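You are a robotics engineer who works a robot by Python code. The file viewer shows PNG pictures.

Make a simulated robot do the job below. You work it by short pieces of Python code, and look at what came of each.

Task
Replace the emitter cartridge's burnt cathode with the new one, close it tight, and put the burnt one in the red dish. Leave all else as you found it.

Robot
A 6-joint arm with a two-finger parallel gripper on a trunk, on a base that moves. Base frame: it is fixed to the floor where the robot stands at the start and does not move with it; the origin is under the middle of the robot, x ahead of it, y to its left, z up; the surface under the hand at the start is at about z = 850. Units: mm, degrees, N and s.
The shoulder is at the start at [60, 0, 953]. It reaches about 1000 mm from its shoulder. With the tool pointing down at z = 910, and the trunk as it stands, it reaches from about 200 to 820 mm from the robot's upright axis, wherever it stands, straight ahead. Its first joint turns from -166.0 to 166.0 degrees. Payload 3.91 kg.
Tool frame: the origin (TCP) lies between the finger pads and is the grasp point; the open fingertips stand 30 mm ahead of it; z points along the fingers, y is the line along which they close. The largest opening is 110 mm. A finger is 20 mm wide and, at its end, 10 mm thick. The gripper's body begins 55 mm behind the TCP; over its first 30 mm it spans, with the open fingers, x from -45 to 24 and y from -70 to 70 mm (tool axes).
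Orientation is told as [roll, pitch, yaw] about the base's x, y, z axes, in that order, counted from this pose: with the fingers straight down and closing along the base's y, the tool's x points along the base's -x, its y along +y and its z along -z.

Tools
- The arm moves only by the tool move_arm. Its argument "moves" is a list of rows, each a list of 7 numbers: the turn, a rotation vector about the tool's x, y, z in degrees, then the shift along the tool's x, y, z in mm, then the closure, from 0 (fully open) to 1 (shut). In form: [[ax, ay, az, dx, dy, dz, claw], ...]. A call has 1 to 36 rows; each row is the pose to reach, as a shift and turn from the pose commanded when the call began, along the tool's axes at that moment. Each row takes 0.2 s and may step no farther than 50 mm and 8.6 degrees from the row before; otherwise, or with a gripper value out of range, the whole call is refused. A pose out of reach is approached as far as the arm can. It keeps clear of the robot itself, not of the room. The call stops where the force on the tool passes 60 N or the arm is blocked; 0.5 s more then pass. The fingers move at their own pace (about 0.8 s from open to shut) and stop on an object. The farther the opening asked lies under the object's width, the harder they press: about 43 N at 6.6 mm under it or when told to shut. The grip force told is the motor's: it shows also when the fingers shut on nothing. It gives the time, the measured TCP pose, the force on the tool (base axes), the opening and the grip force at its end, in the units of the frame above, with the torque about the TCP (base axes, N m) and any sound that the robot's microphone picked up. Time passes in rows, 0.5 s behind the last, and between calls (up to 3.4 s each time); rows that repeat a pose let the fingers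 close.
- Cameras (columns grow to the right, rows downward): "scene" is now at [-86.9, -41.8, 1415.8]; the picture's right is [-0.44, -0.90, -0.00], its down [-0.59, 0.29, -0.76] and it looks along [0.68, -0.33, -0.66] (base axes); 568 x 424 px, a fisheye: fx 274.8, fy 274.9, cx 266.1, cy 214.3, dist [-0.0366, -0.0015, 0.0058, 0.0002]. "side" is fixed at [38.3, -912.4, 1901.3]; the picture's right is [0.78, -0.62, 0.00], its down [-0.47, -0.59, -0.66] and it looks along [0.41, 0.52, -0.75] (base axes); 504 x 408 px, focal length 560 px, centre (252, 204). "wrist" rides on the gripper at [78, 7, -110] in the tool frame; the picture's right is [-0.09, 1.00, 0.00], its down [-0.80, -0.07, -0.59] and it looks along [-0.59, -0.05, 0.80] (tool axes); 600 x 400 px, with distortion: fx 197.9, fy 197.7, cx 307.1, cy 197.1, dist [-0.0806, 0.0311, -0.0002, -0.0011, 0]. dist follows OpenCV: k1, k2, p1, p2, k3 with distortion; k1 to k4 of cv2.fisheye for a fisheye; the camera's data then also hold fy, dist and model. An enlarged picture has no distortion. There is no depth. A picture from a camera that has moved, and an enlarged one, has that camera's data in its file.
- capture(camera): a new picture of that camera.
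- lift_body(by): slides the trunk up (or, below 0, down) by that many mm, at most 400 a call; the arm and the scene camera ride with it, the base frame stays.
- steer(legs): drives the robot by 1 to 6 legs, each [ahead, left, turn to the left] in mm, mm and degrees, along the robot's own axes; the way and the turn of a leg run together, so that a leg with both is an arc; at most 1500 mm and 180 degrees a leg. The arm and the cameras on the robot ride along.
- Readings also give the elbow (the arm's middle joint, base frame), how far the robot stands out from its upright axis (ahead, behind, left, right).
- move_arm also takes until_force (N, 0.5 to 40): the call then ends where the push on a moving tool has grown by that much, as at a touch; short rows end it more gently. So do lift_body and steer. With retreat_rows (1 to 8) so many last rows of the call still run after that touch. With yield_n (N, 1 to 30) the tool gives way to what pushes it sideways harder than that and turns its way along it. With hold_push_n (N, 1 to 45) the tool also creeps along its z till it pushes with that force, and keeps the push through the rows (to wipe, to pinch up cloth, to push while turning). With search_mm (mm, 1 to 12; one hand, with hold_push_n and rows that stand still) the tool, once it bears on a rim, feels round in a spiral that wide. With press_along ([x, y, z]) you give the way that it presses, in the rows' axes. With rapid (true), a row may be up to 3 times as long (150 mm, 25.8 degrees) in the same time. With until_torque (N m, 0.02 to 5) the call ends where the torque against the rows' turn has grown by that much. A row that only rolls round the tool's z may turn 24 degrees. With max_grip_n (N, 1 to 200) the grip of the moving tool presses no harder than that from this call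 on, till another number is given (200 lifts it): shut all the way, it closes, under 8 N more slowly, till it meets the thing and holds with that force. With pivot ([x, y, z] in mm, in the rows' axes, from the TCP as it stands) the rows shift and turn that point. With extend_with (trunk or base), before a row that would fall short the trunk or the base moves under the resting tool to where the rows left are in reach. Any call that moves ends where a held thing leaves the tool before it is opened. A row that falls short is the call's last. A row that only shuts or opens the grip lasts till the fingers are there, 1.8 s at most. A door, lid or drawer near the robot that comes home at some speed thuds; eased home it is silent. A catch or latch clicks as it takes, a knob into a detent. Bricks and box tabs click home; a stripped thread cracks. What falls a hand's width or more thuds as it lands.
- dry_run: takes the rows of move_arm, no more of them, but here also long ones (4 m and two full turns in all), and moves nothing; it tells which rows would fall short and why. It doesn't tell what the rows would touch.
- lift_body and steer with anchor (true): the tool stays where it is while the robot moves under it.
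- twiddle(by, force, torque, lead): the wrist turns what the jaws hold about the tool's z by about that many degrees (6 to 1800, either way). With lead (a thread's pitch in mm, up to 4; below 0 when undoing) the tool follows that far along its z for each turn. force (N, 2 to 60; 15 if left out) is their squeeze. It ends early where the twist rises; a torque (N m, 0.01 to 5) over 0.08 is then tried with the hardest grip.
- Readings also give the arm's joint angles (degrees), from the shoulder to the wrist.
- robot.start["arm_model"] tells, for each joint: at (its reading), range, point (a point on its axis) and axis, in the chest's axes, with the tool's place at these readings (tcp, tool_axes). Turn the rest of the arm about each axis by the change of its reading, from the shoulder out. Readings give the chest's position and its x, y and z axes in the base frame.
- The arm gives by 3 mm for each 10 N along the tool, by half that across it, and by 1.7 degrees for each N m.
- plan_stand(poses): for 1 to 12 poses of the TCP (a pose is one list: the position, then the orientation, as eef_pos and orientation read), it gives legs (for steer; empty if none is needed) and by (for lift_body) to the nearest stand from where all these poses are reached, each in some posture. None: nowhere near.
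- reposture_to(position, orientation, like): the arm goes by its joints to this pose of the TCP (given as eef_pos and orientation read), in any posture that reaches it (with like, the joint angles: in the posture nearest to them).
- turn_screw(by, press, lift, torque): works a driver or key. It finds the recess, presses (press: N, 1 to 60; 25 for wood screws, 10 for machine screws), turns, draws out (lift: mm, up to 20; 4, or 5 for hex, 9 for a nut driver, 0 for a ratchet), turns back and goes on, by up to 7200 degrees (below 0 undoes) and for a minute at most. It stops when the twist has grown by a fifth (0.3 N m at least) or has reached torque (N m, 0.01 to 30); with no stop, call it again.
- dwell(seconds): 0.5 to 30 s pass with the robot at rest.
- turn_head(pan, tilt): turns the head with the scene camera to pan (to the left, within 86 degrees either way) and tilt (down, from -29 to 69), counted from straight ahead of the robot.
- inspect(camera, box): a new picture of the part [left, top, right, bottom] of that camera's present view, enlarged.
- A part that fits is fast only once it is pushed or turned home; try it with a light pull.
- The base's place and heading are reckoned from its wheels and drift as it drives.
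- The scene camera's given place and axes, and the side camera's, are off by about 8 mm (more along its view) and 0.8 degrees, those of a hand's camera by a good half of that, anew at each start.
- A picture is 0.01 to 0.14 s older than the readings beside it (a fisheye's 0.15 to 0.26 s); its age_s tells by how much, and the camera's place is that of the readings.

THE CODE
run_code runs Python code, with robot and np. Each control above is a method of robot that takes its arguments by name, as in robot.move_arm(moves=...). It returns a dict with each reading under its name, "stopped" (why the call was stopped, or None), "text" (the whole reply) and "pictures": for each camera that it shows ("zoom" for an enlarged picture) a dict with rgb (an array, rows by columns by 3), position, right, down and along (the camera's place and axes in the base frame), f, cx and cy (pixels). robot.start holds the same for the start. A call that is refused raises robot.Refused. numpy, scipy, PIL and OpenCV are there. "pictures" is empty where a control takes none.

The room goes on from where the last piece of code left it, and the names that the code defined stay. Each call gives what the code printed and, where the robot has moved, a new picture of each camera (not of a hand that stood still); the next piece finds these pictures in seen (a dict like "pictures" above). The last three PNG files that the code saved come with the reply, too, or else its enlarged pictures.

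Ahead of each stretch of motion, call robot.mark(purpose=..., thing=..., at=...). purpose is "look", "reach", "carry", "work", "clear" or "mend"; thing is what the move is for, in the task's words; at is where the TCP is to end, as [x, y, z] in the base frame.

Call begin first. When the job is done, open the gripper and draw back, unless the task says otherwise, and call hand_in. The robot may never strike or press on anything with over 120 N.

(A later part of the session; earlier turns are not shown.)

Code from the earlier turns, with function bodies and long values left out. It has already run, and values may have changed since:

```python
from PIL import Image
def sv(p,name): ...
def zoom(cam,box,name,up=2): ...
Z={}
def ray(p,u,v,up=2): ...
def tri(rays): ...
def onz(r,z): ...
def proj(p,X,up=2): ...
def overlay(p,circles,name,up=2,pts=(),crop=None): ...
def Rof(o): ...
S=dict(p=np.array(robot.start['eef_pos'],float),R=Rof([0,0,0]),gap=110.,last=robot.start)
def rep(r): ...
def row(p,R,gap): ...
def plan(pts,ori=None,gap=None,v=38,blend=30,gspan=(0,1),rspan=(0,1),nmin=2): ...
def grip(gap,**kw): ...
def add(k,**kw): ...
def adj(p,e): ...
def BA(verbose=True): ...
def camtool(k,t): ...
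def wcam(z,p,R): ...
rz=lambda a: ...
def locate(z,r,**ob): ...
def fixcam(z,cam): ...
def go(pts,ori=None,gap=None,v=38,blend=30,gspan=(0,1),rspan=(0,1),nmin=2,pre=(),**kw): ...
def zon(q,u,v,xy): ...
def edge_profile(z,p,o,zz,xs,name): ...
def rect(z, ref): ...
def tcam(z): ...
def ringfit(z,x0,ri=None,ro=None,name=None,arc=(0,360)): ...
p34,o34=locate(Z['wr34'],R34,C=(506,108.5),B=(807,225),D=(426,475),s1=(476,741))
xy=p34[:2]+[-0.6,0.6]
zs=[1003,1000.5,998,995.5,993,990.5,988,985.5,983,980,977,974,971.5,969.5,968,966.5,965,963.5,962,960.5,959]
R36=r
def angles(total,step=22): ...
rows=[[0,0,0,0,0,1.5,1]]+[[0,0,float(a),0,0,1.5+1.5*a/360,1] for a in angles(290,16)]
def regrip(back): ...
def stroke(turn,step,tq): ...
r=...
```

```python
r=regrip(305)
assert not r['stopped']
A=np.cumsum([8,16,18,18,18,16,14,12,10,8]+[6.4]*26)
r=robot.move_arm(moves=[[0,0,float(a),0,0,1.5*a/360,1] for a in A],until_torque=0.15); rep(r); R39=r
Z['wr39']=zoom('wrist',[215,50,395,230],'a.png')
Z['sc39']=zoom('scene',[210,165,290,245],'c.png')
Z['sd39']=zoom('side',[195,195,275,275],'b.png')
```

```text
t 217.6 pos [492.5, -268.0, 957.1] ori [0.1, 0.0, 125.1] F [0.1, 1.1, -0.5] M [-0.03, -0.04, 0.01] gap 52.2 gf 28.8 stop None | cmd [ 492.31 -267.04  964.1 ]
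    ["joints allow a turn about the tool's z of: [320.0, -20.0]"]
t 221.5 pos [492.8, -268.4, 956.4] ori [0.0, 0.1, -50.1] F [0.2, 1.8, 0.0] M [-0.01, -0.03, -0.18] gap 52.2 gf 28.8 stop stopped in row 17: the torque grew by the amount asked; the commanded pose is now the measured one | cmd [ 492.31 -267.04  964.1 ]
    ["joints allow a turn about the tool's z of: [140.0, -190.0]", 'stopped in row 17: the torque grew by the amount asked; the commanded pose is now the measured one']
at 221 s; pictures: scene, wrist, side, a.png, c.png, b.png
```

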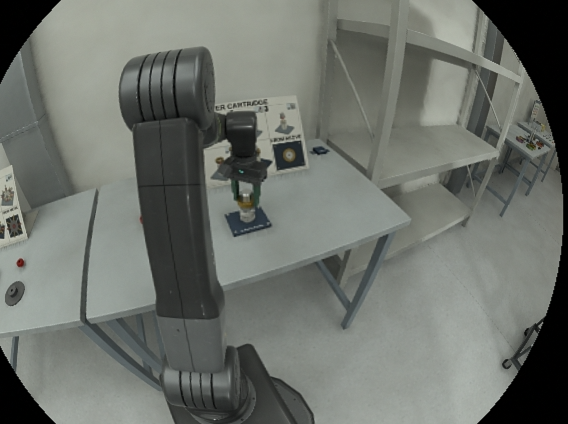

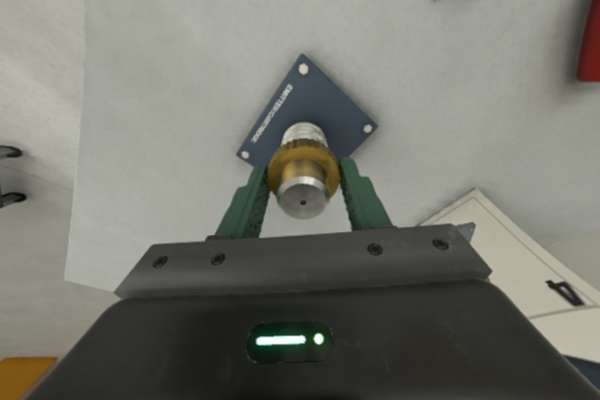

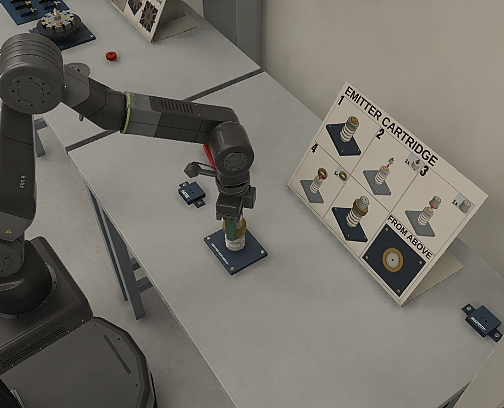

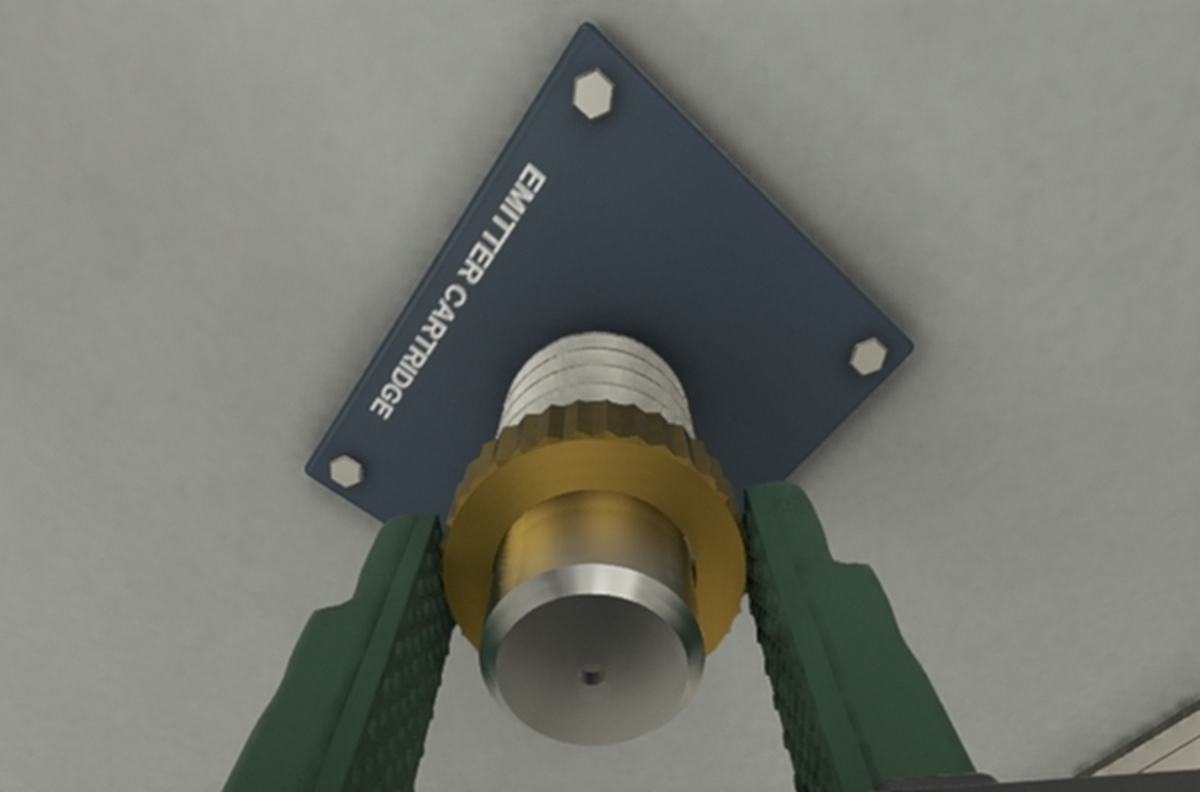

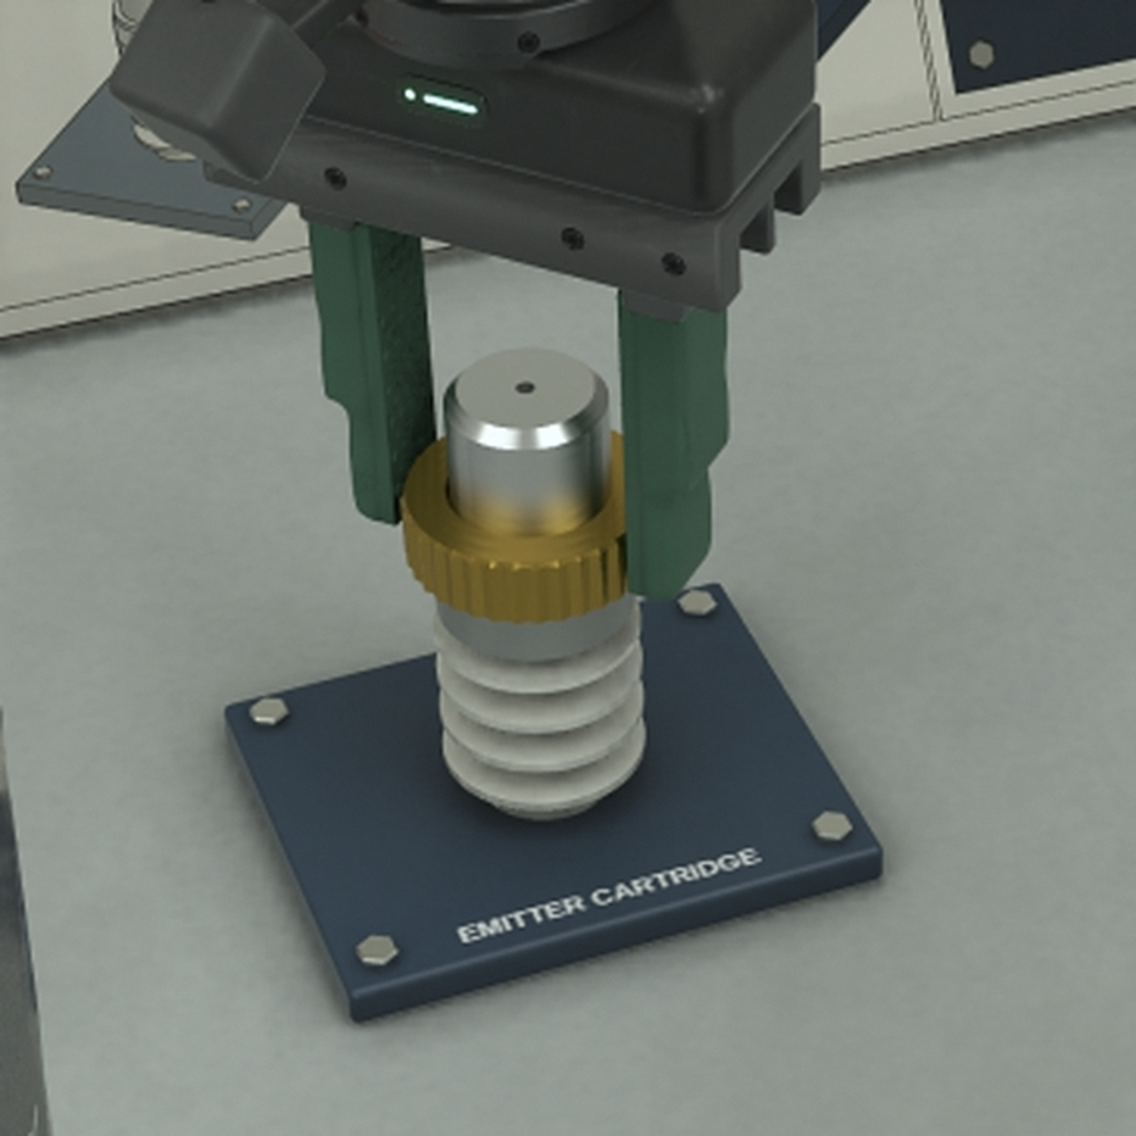

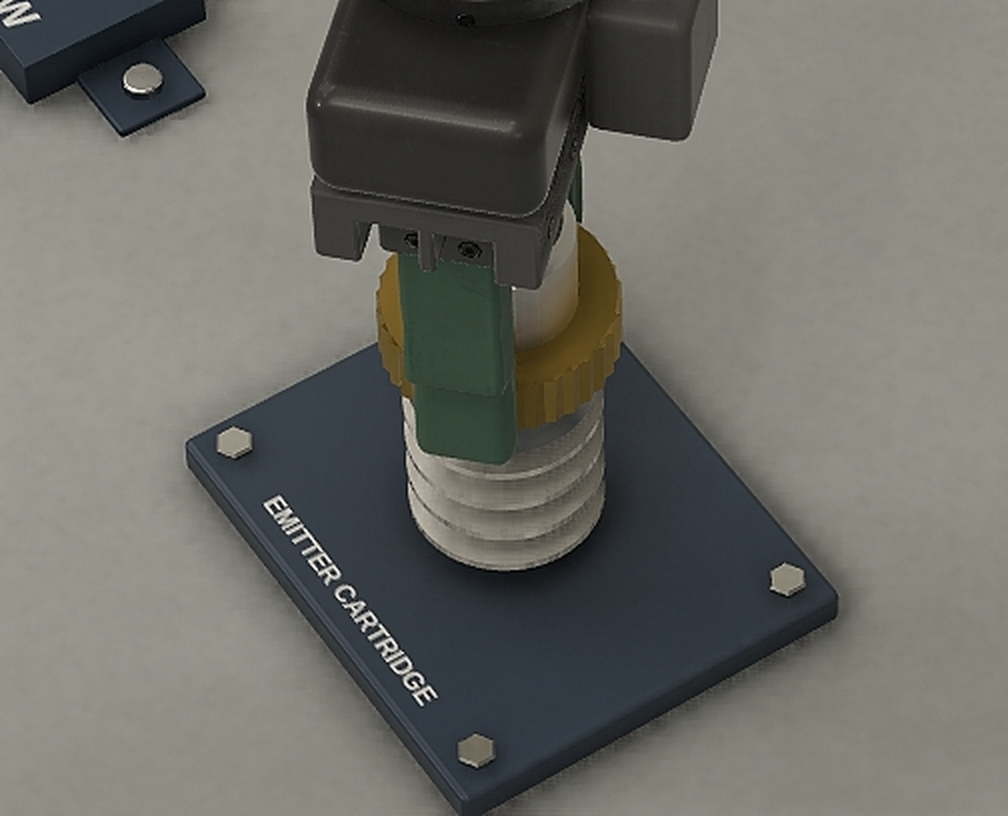

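```python
for i in range(8):
    r=robot.move_arm(moves=[[0,0,a,0,0,0,1] for a in(0.75,1.5)],max_grip_n=43); rep(r)
    if r['stopped'] or r['moment'][2]>0.5: break
R40=r
Z['wr40']=zoom('wrist',[215,50,395,230],'a.png')
Z['sc40']=zoom('scene',[210,165,290,245],'c.png')
```

```text
t 222.2 pos [492.8, -268.4, 956.4] ori [0.1, 0.1, -50.7] F [-0.5, 2.0, 0.4] M [-0.04, -0.05, 0.18] gap 52.2 gf 42.4 stop None | cmd [ 492.31 -267.04  964.1 ]
    ["joints allow a turn about the tool's z of: [140.0, -200.0]"]
t 222.8 pos [492.8, -268.4, 956.4] ori [0.0, 0.1, -51.9] F [-0.5, 0.0, -0.2] M [0.03, -0.04, 0.22] gap 52.2 gf 42.3 stop None | cmd [ 492.31 -267.04  964.1 ]
    ["joints allow a turn about the tool's z of: [140.0, -200.0]"]
t 223.4 pos [492.7, -268.5, 956.3] ori [0.1, 0.0, -53.4] F [-0.9, 0.9, -0.3] M [-0.02, -0.02, 0.28] gap 52.2 gf 42.0 stop None | cmd [ 492.31 -267.04  964.1 ]
    ["joints allow a turn about the tool's z of: [140.0, -200.0]"]
t 223.9 pos [492.7, -268.5, 956.3] ori [0.2, 0.0, -54.8] F [0.0, 1.2, 0.7] M [-0.02, -0.06, 0.27] gap 52.2 gf 41.8 stop None | cmd [ 492.31 -267.04  964.1 ]
    ["joints allow a turn about the tool's z of: [140.0, -200.0]"]
t 224.4 pos [492.7, -268.5, 956.3] ori [0.2, -0.1, -56.3] F [-0.1, 0.5, -0.4] M [0.01, -0.05, 0.24] gap 52.2 gf 42.5 stop None | cmd [ 492.31 -267.04  964.1 ]
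    ["joints allow a turn about the tool's z of: [140.0, -200.0]"]
t 225.1 pos [492.7, -268.5, 956.3] ori [0.2, 0.1, -58.1] F [1.9, 0.1, 0.4] M [0.0, -0.03, 0.31] gap 52.2 gf 42.1 stop None | cmd [ 492.31 -267.04  964.1 ]
    ["joints allow a turn about the tool's z of: [130.0, -200.0]"]
t 225.6 pos [492.7, -268.5, 956.3] ori [0.2, 0.1, -59.3] F [0.8, 0.5, 0.2] M [-0.05, -0.01, 0.31] gap 52.2 gf 42.0 stop None | cmd [ 492.31 -267.04  964.1 ]
    ["joints allow a turn about the tool's z of: [130.0, -200.0]"]
t 226.3 pos [492.7, -268.5, 956.3] ori [0.3, 0.1, -60.9] F [-0.1, 1.1, 1.0] M [-0.06, -0.01, 0.3] gap 52.2 gf 42.4 stop None | cmd [ 492.31 -267.04  964.1 ]
    ["joints allow a turn about the tool's z of: [130.0, -210.0]"]
at 226 s; pictures: scene, wrist, side, a.png, c.png
```

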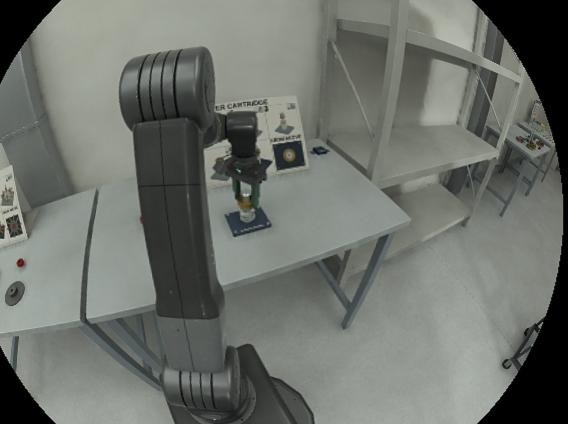

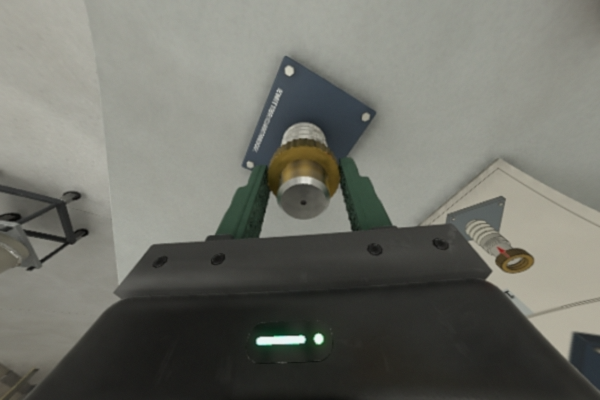

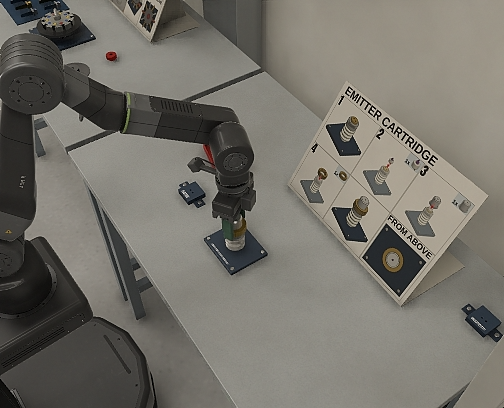

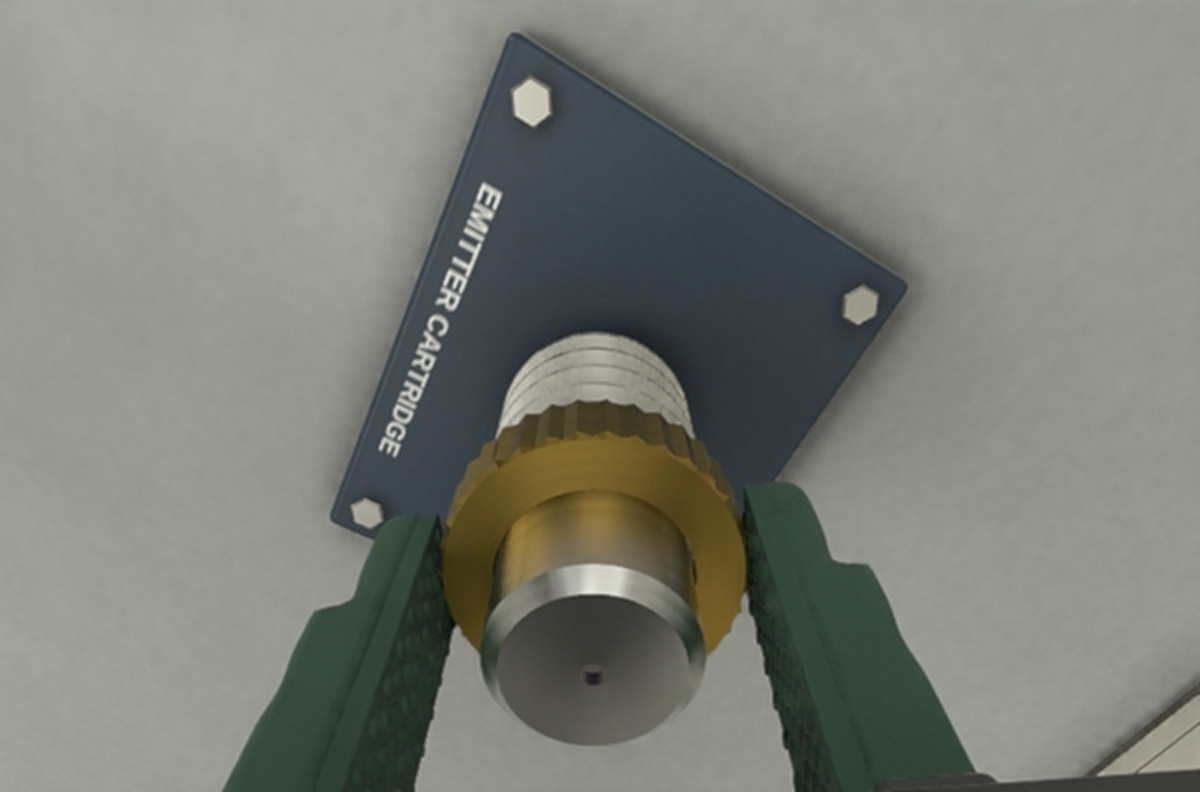

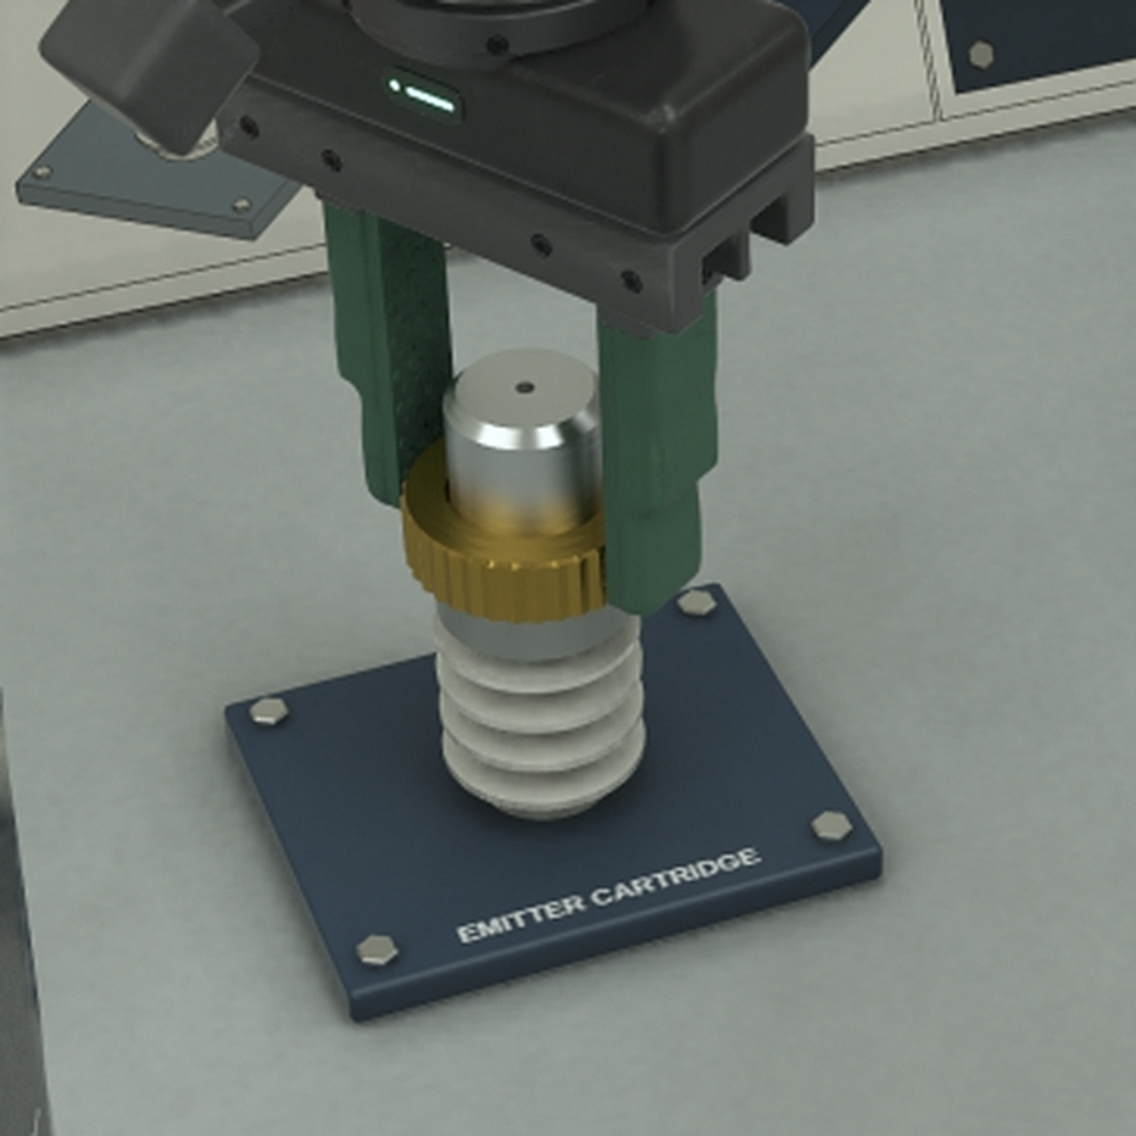

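```python
r=robot.move_arm(moves=[[0,0,float(a),0,0,0,1] for a in np.arange(1,24.1,1.0)],until_torque=0.25); rep(r); R41=r
Z['wr41']=zoom('wrist',[215,50,395,230],'a.png')
Z['sc41']=zoom('scene',[210,165,290,245],'c.png')
```

```text
t 229.3 pos [492.9, -267.1, 956.7] ori [0.1, 0.1, -70.2] F [0.6, 0.7, 0.6] M [-0.11, -0.08, -0.11] gap 51.8 gf 40.0 stop stopped in row 11: the torque grew by the amount asked; the commanded pose is now the measured one | cmd [ 492.31 -267.04  964.1 ]
    ["joints allow a turn about the tool's z of: [120.0, -210.0]", 'stopped in row 11: the torque grew by the amount asked; the commanded pose is now the measured one']
at 229 s; pictures: scene, wrist, side, a.png, c.png
```

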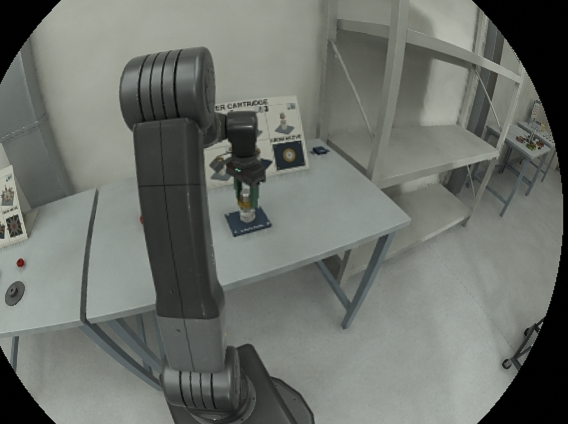

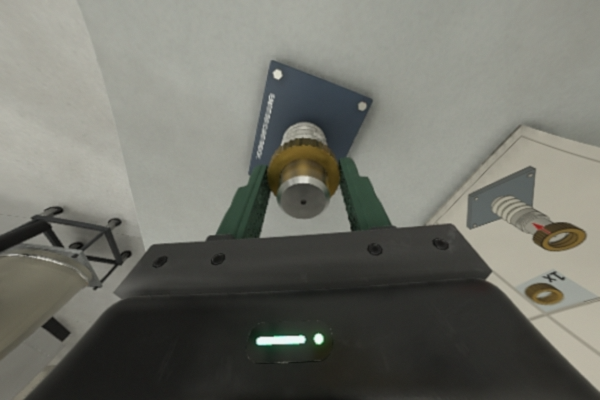

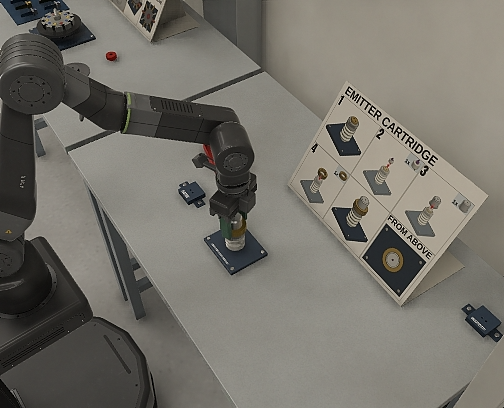

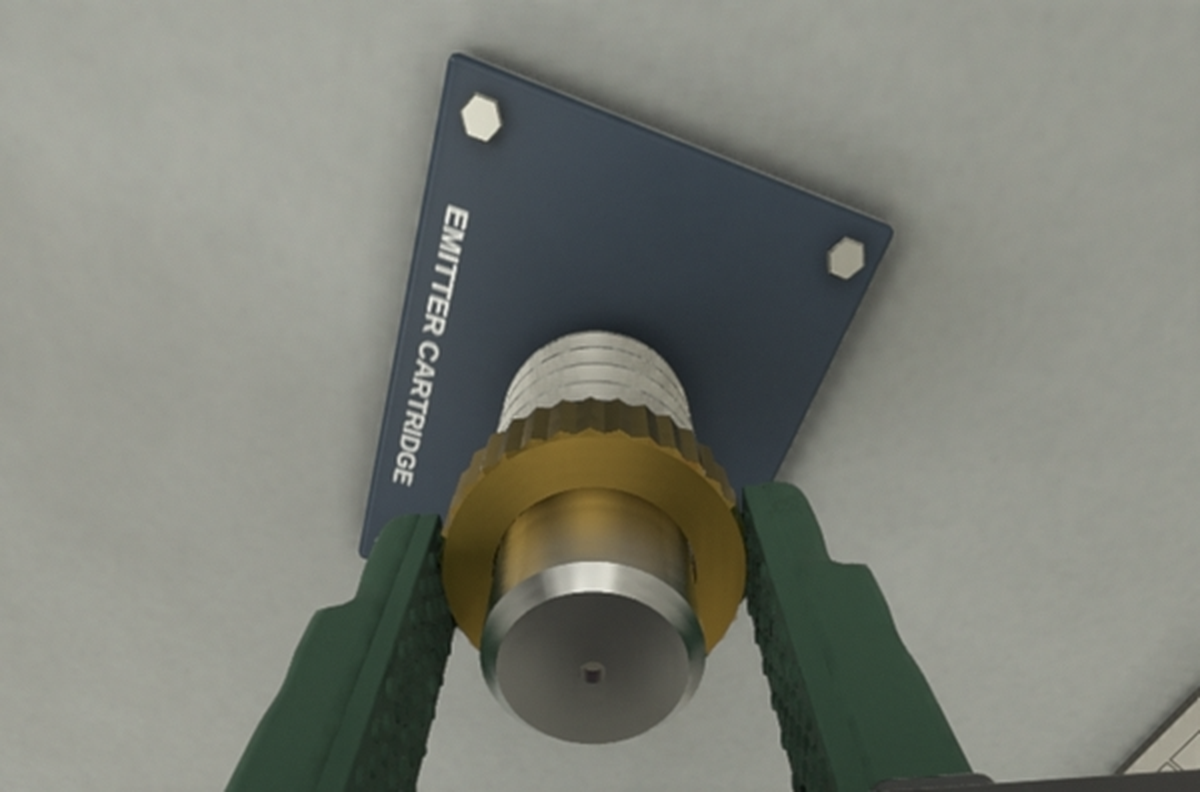

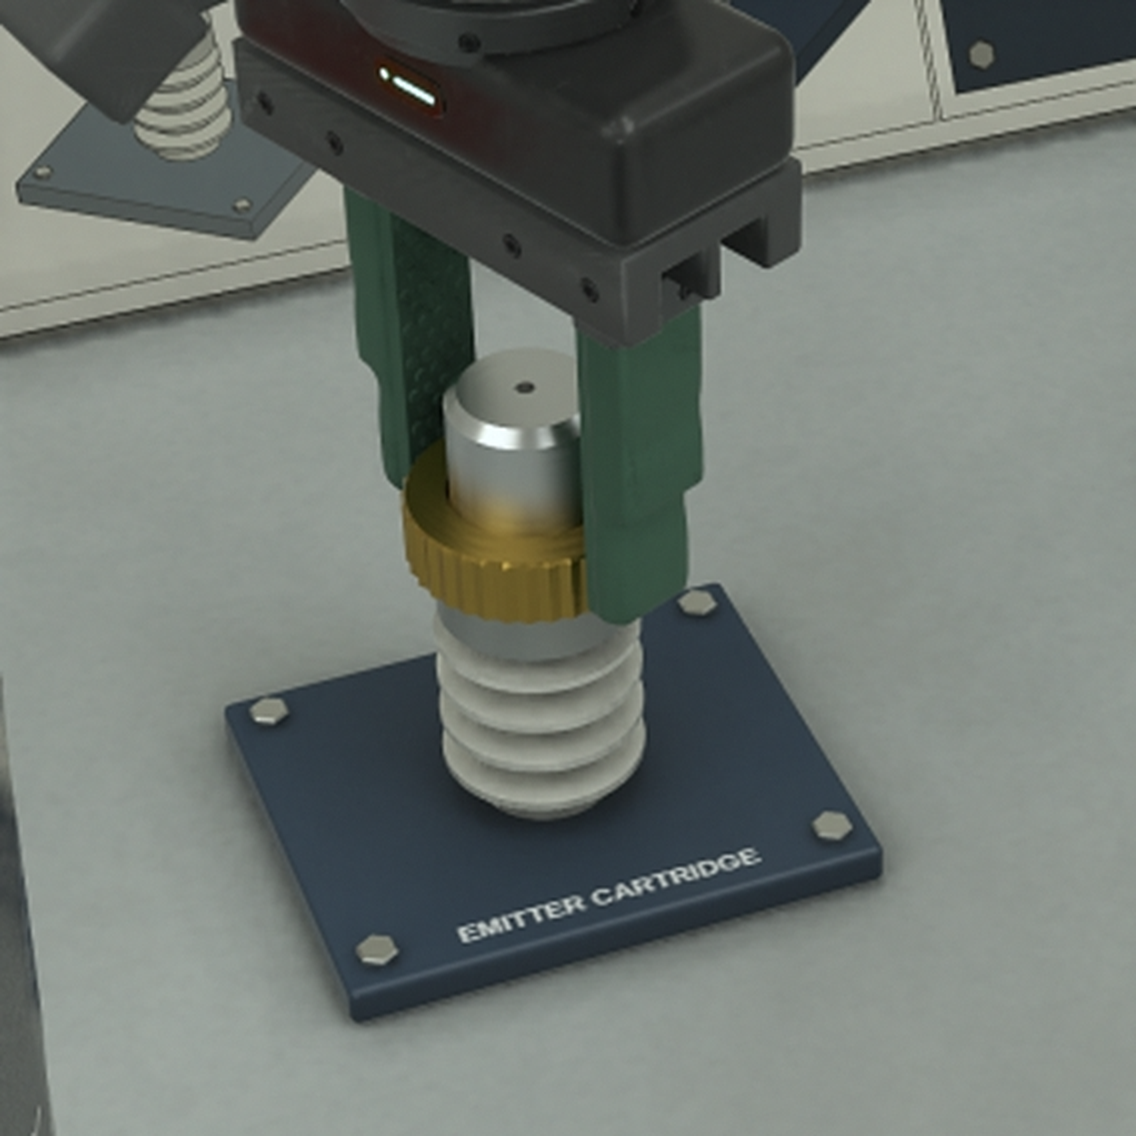

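```python
r=robot.move_arm(moves=[[0,0,a,0,0,0,1] for a in(0.9,1.8)]); rep(r); R42=r
Z['wr42']=zoom('wrist',[215,50,395,230],'a.png')
Z['sc42']=zoom('scene',[210,165,290,245],'c.png')
im=np.hstack([Z[k]['rgb'][165:345,195:340] for k in('sc4','sc41','sc42')])
Image.fromarray(im).resize((im.shape[1]*4,im.shape[0]*4),Image.BICUBIC).save('c.png')
```

```text
t 230.0 pos [492.9, -267.1, 956.7] ori [0.0, 0.1, -70.4] F [0.0, 1.3, -0.9] M [-0.05, -0.04, 0.76] gap 51.8 gf 40.0 stop None | cmd [ 492.31 -267.04  964.1 ]
    ["joints allow a turn about the tool's z of: [120.0, -220.0]"]
at 230 s; pictures: scene, wrist, side, a.png, c.png
```

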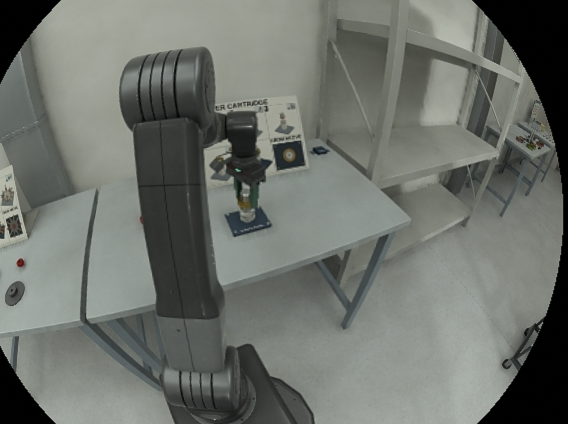

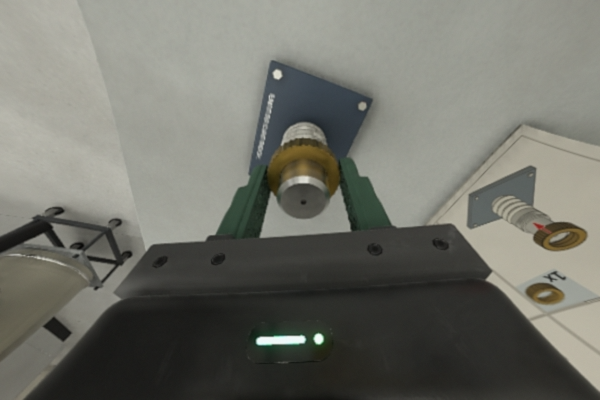

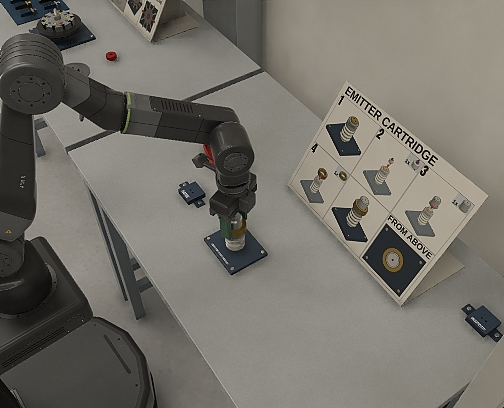

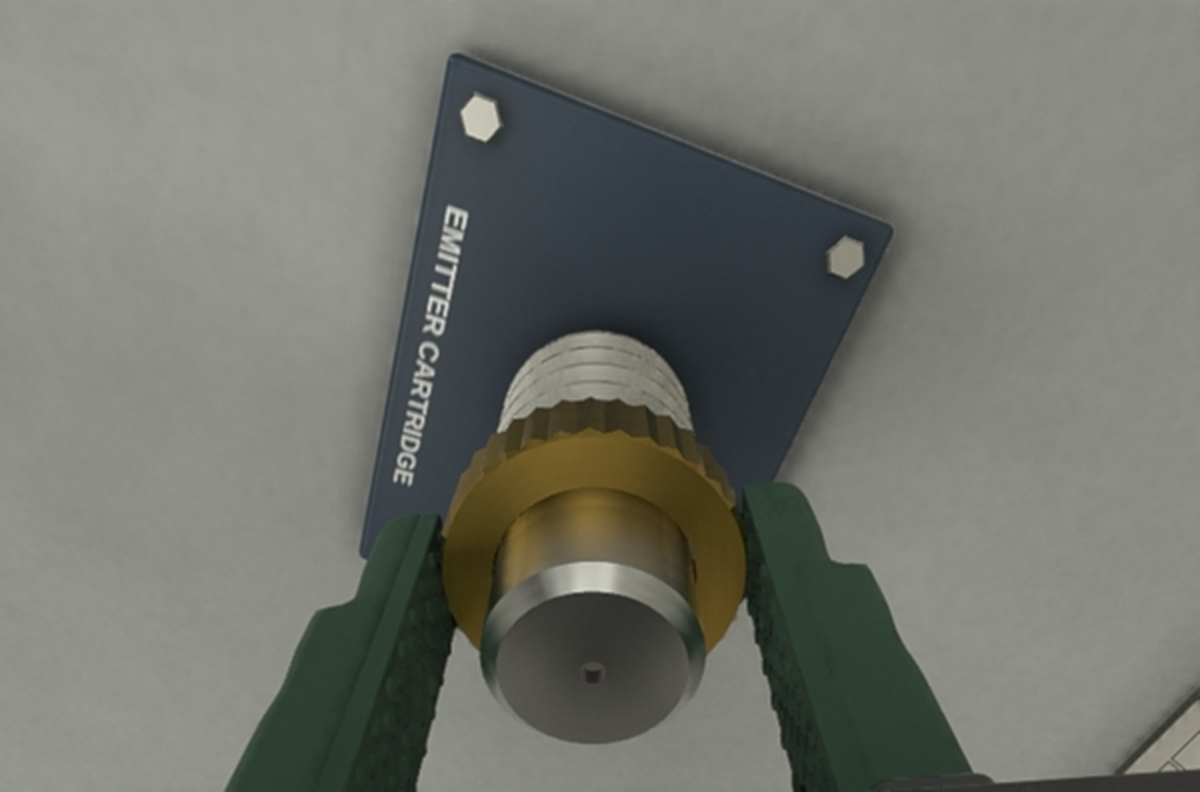

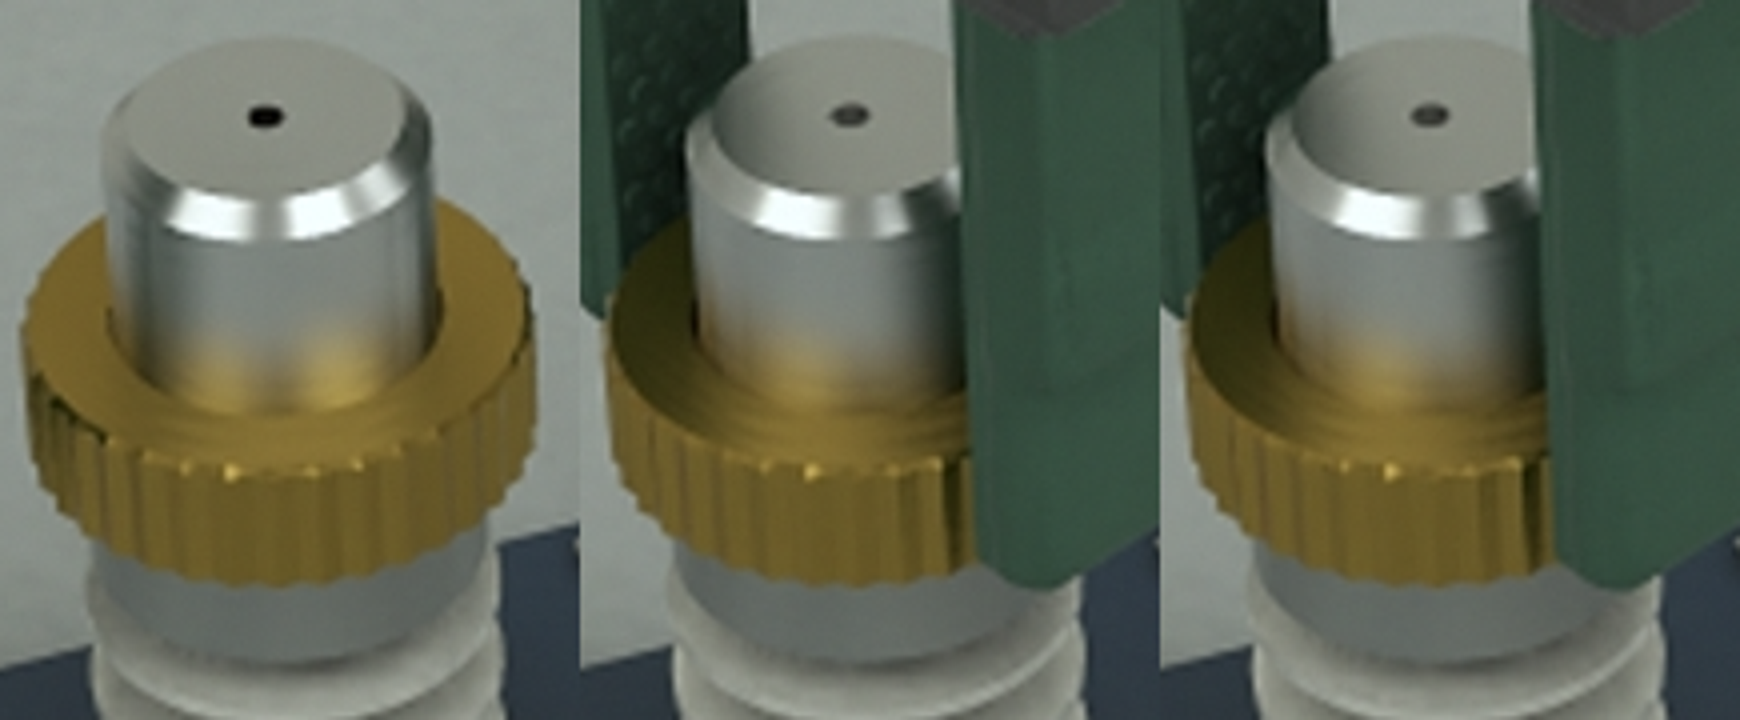

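```python
S['p']=np.array([492.4,-267.2,957.5]); S['R']=Rof([0,0.1,-71.7])
robot.mark(purpose='clear',thing="the emitter cartridge",at=[440,-285,1110])
grip(74)
r=go([[492.4,-267.2,1050],[440,-285,1110]],gap=110,blend=30)
zoom('side',[150,110,330,330],'a.png')
zoom('scene',[210,165,290,245],'b.png')
zoom('side',[190,125,260,185],'c.png')
```

```text
t 230.7 pos [494.2, -268.7, 957.3] ori [0.0, 0.2, -71.5] F [0.1, 0.0, -0.5] M [-0.01, 0.0, -0.01] gap 74.0 gf 0.0 stop None | cmd [ 492.4 -267.2  957.5]
    ['mean force: [-0.46, 0.5, -0.5]', "joints allow a turn about the tool's z of: [120.0, -220.0]"]
t 232.7 pos [440.3, -286.6, 1108.5] ori [0.0, 0.4, -71.8] F [0.3, 0.1, -0.6] M [0.01, -0.02, -0.02] gap 107.7 gf 0.1 stop None | cmd [ 440. -285. 1110.]
    ["joints allow a turn about the tool's z of: [130.0, -210.0]"]
at 233 s; pictures: scene, wrist, side, a.png, b.png, c.png
```

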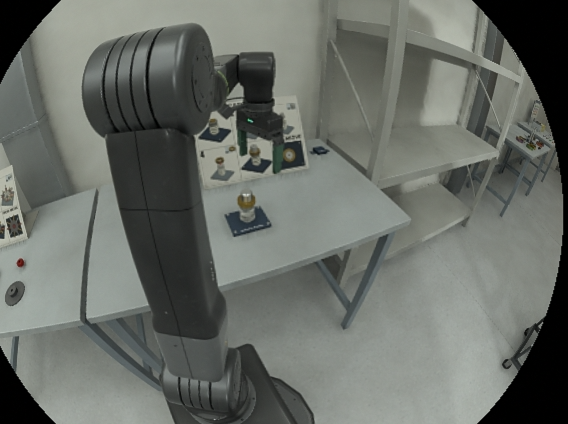

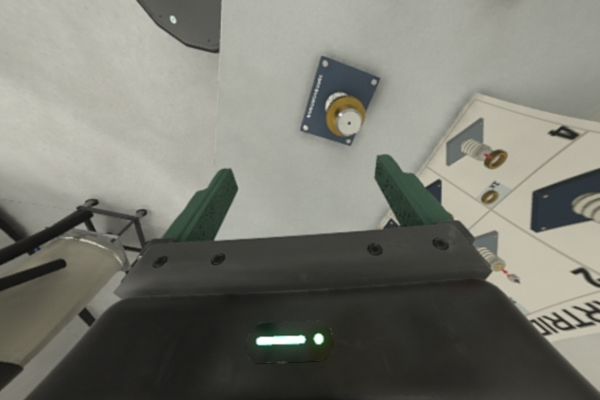

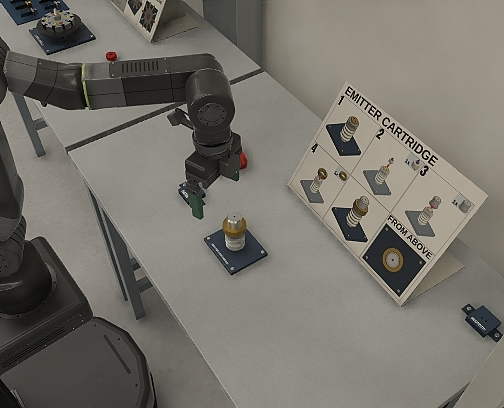

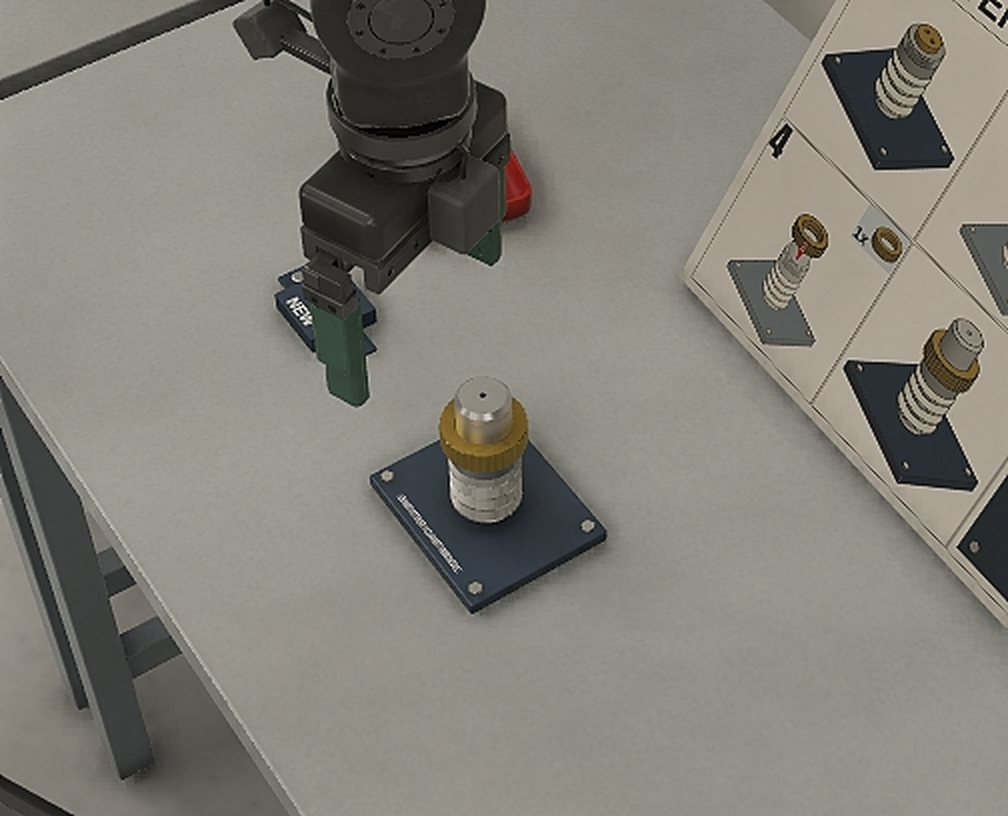

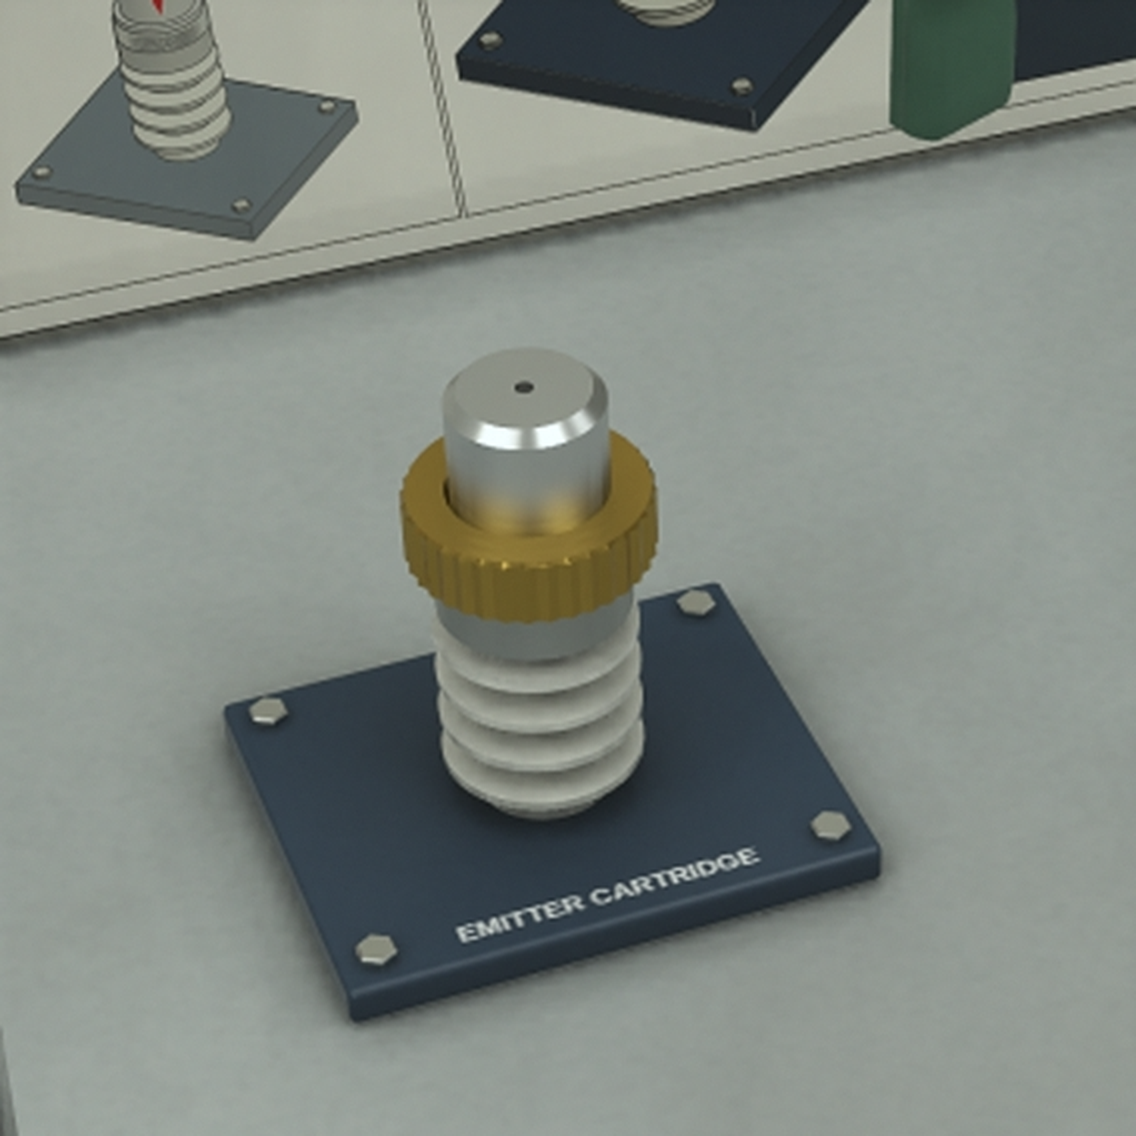

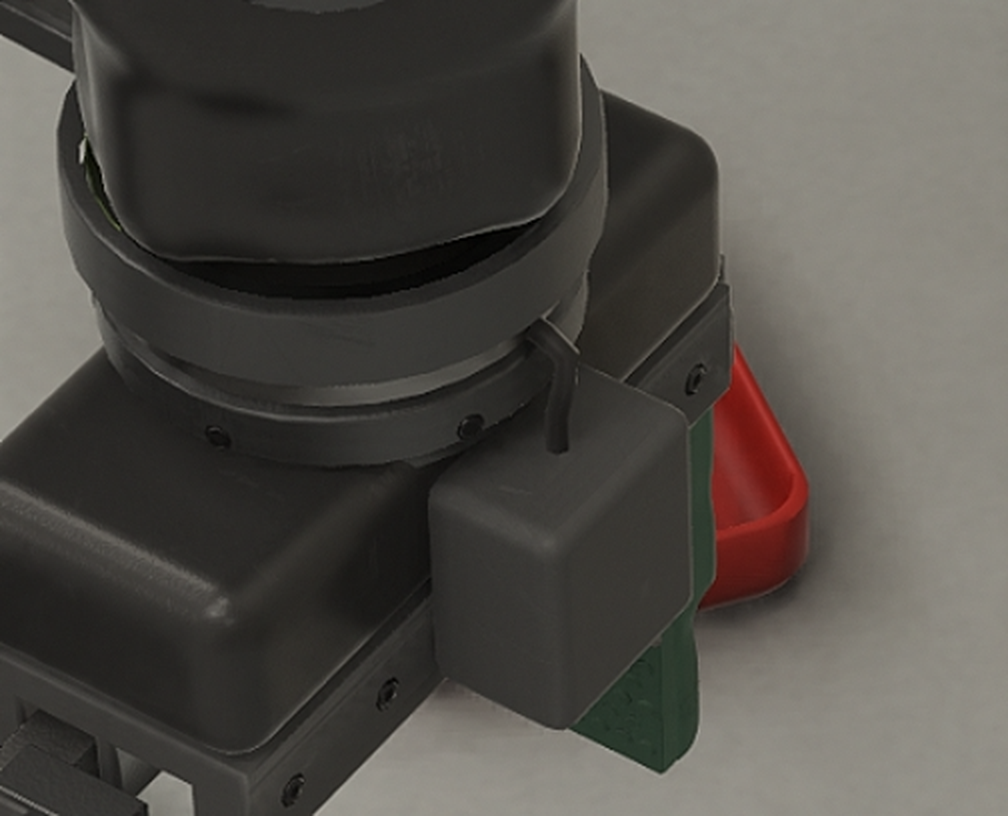

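Request:
hand_in()

```text
Handed in.
```

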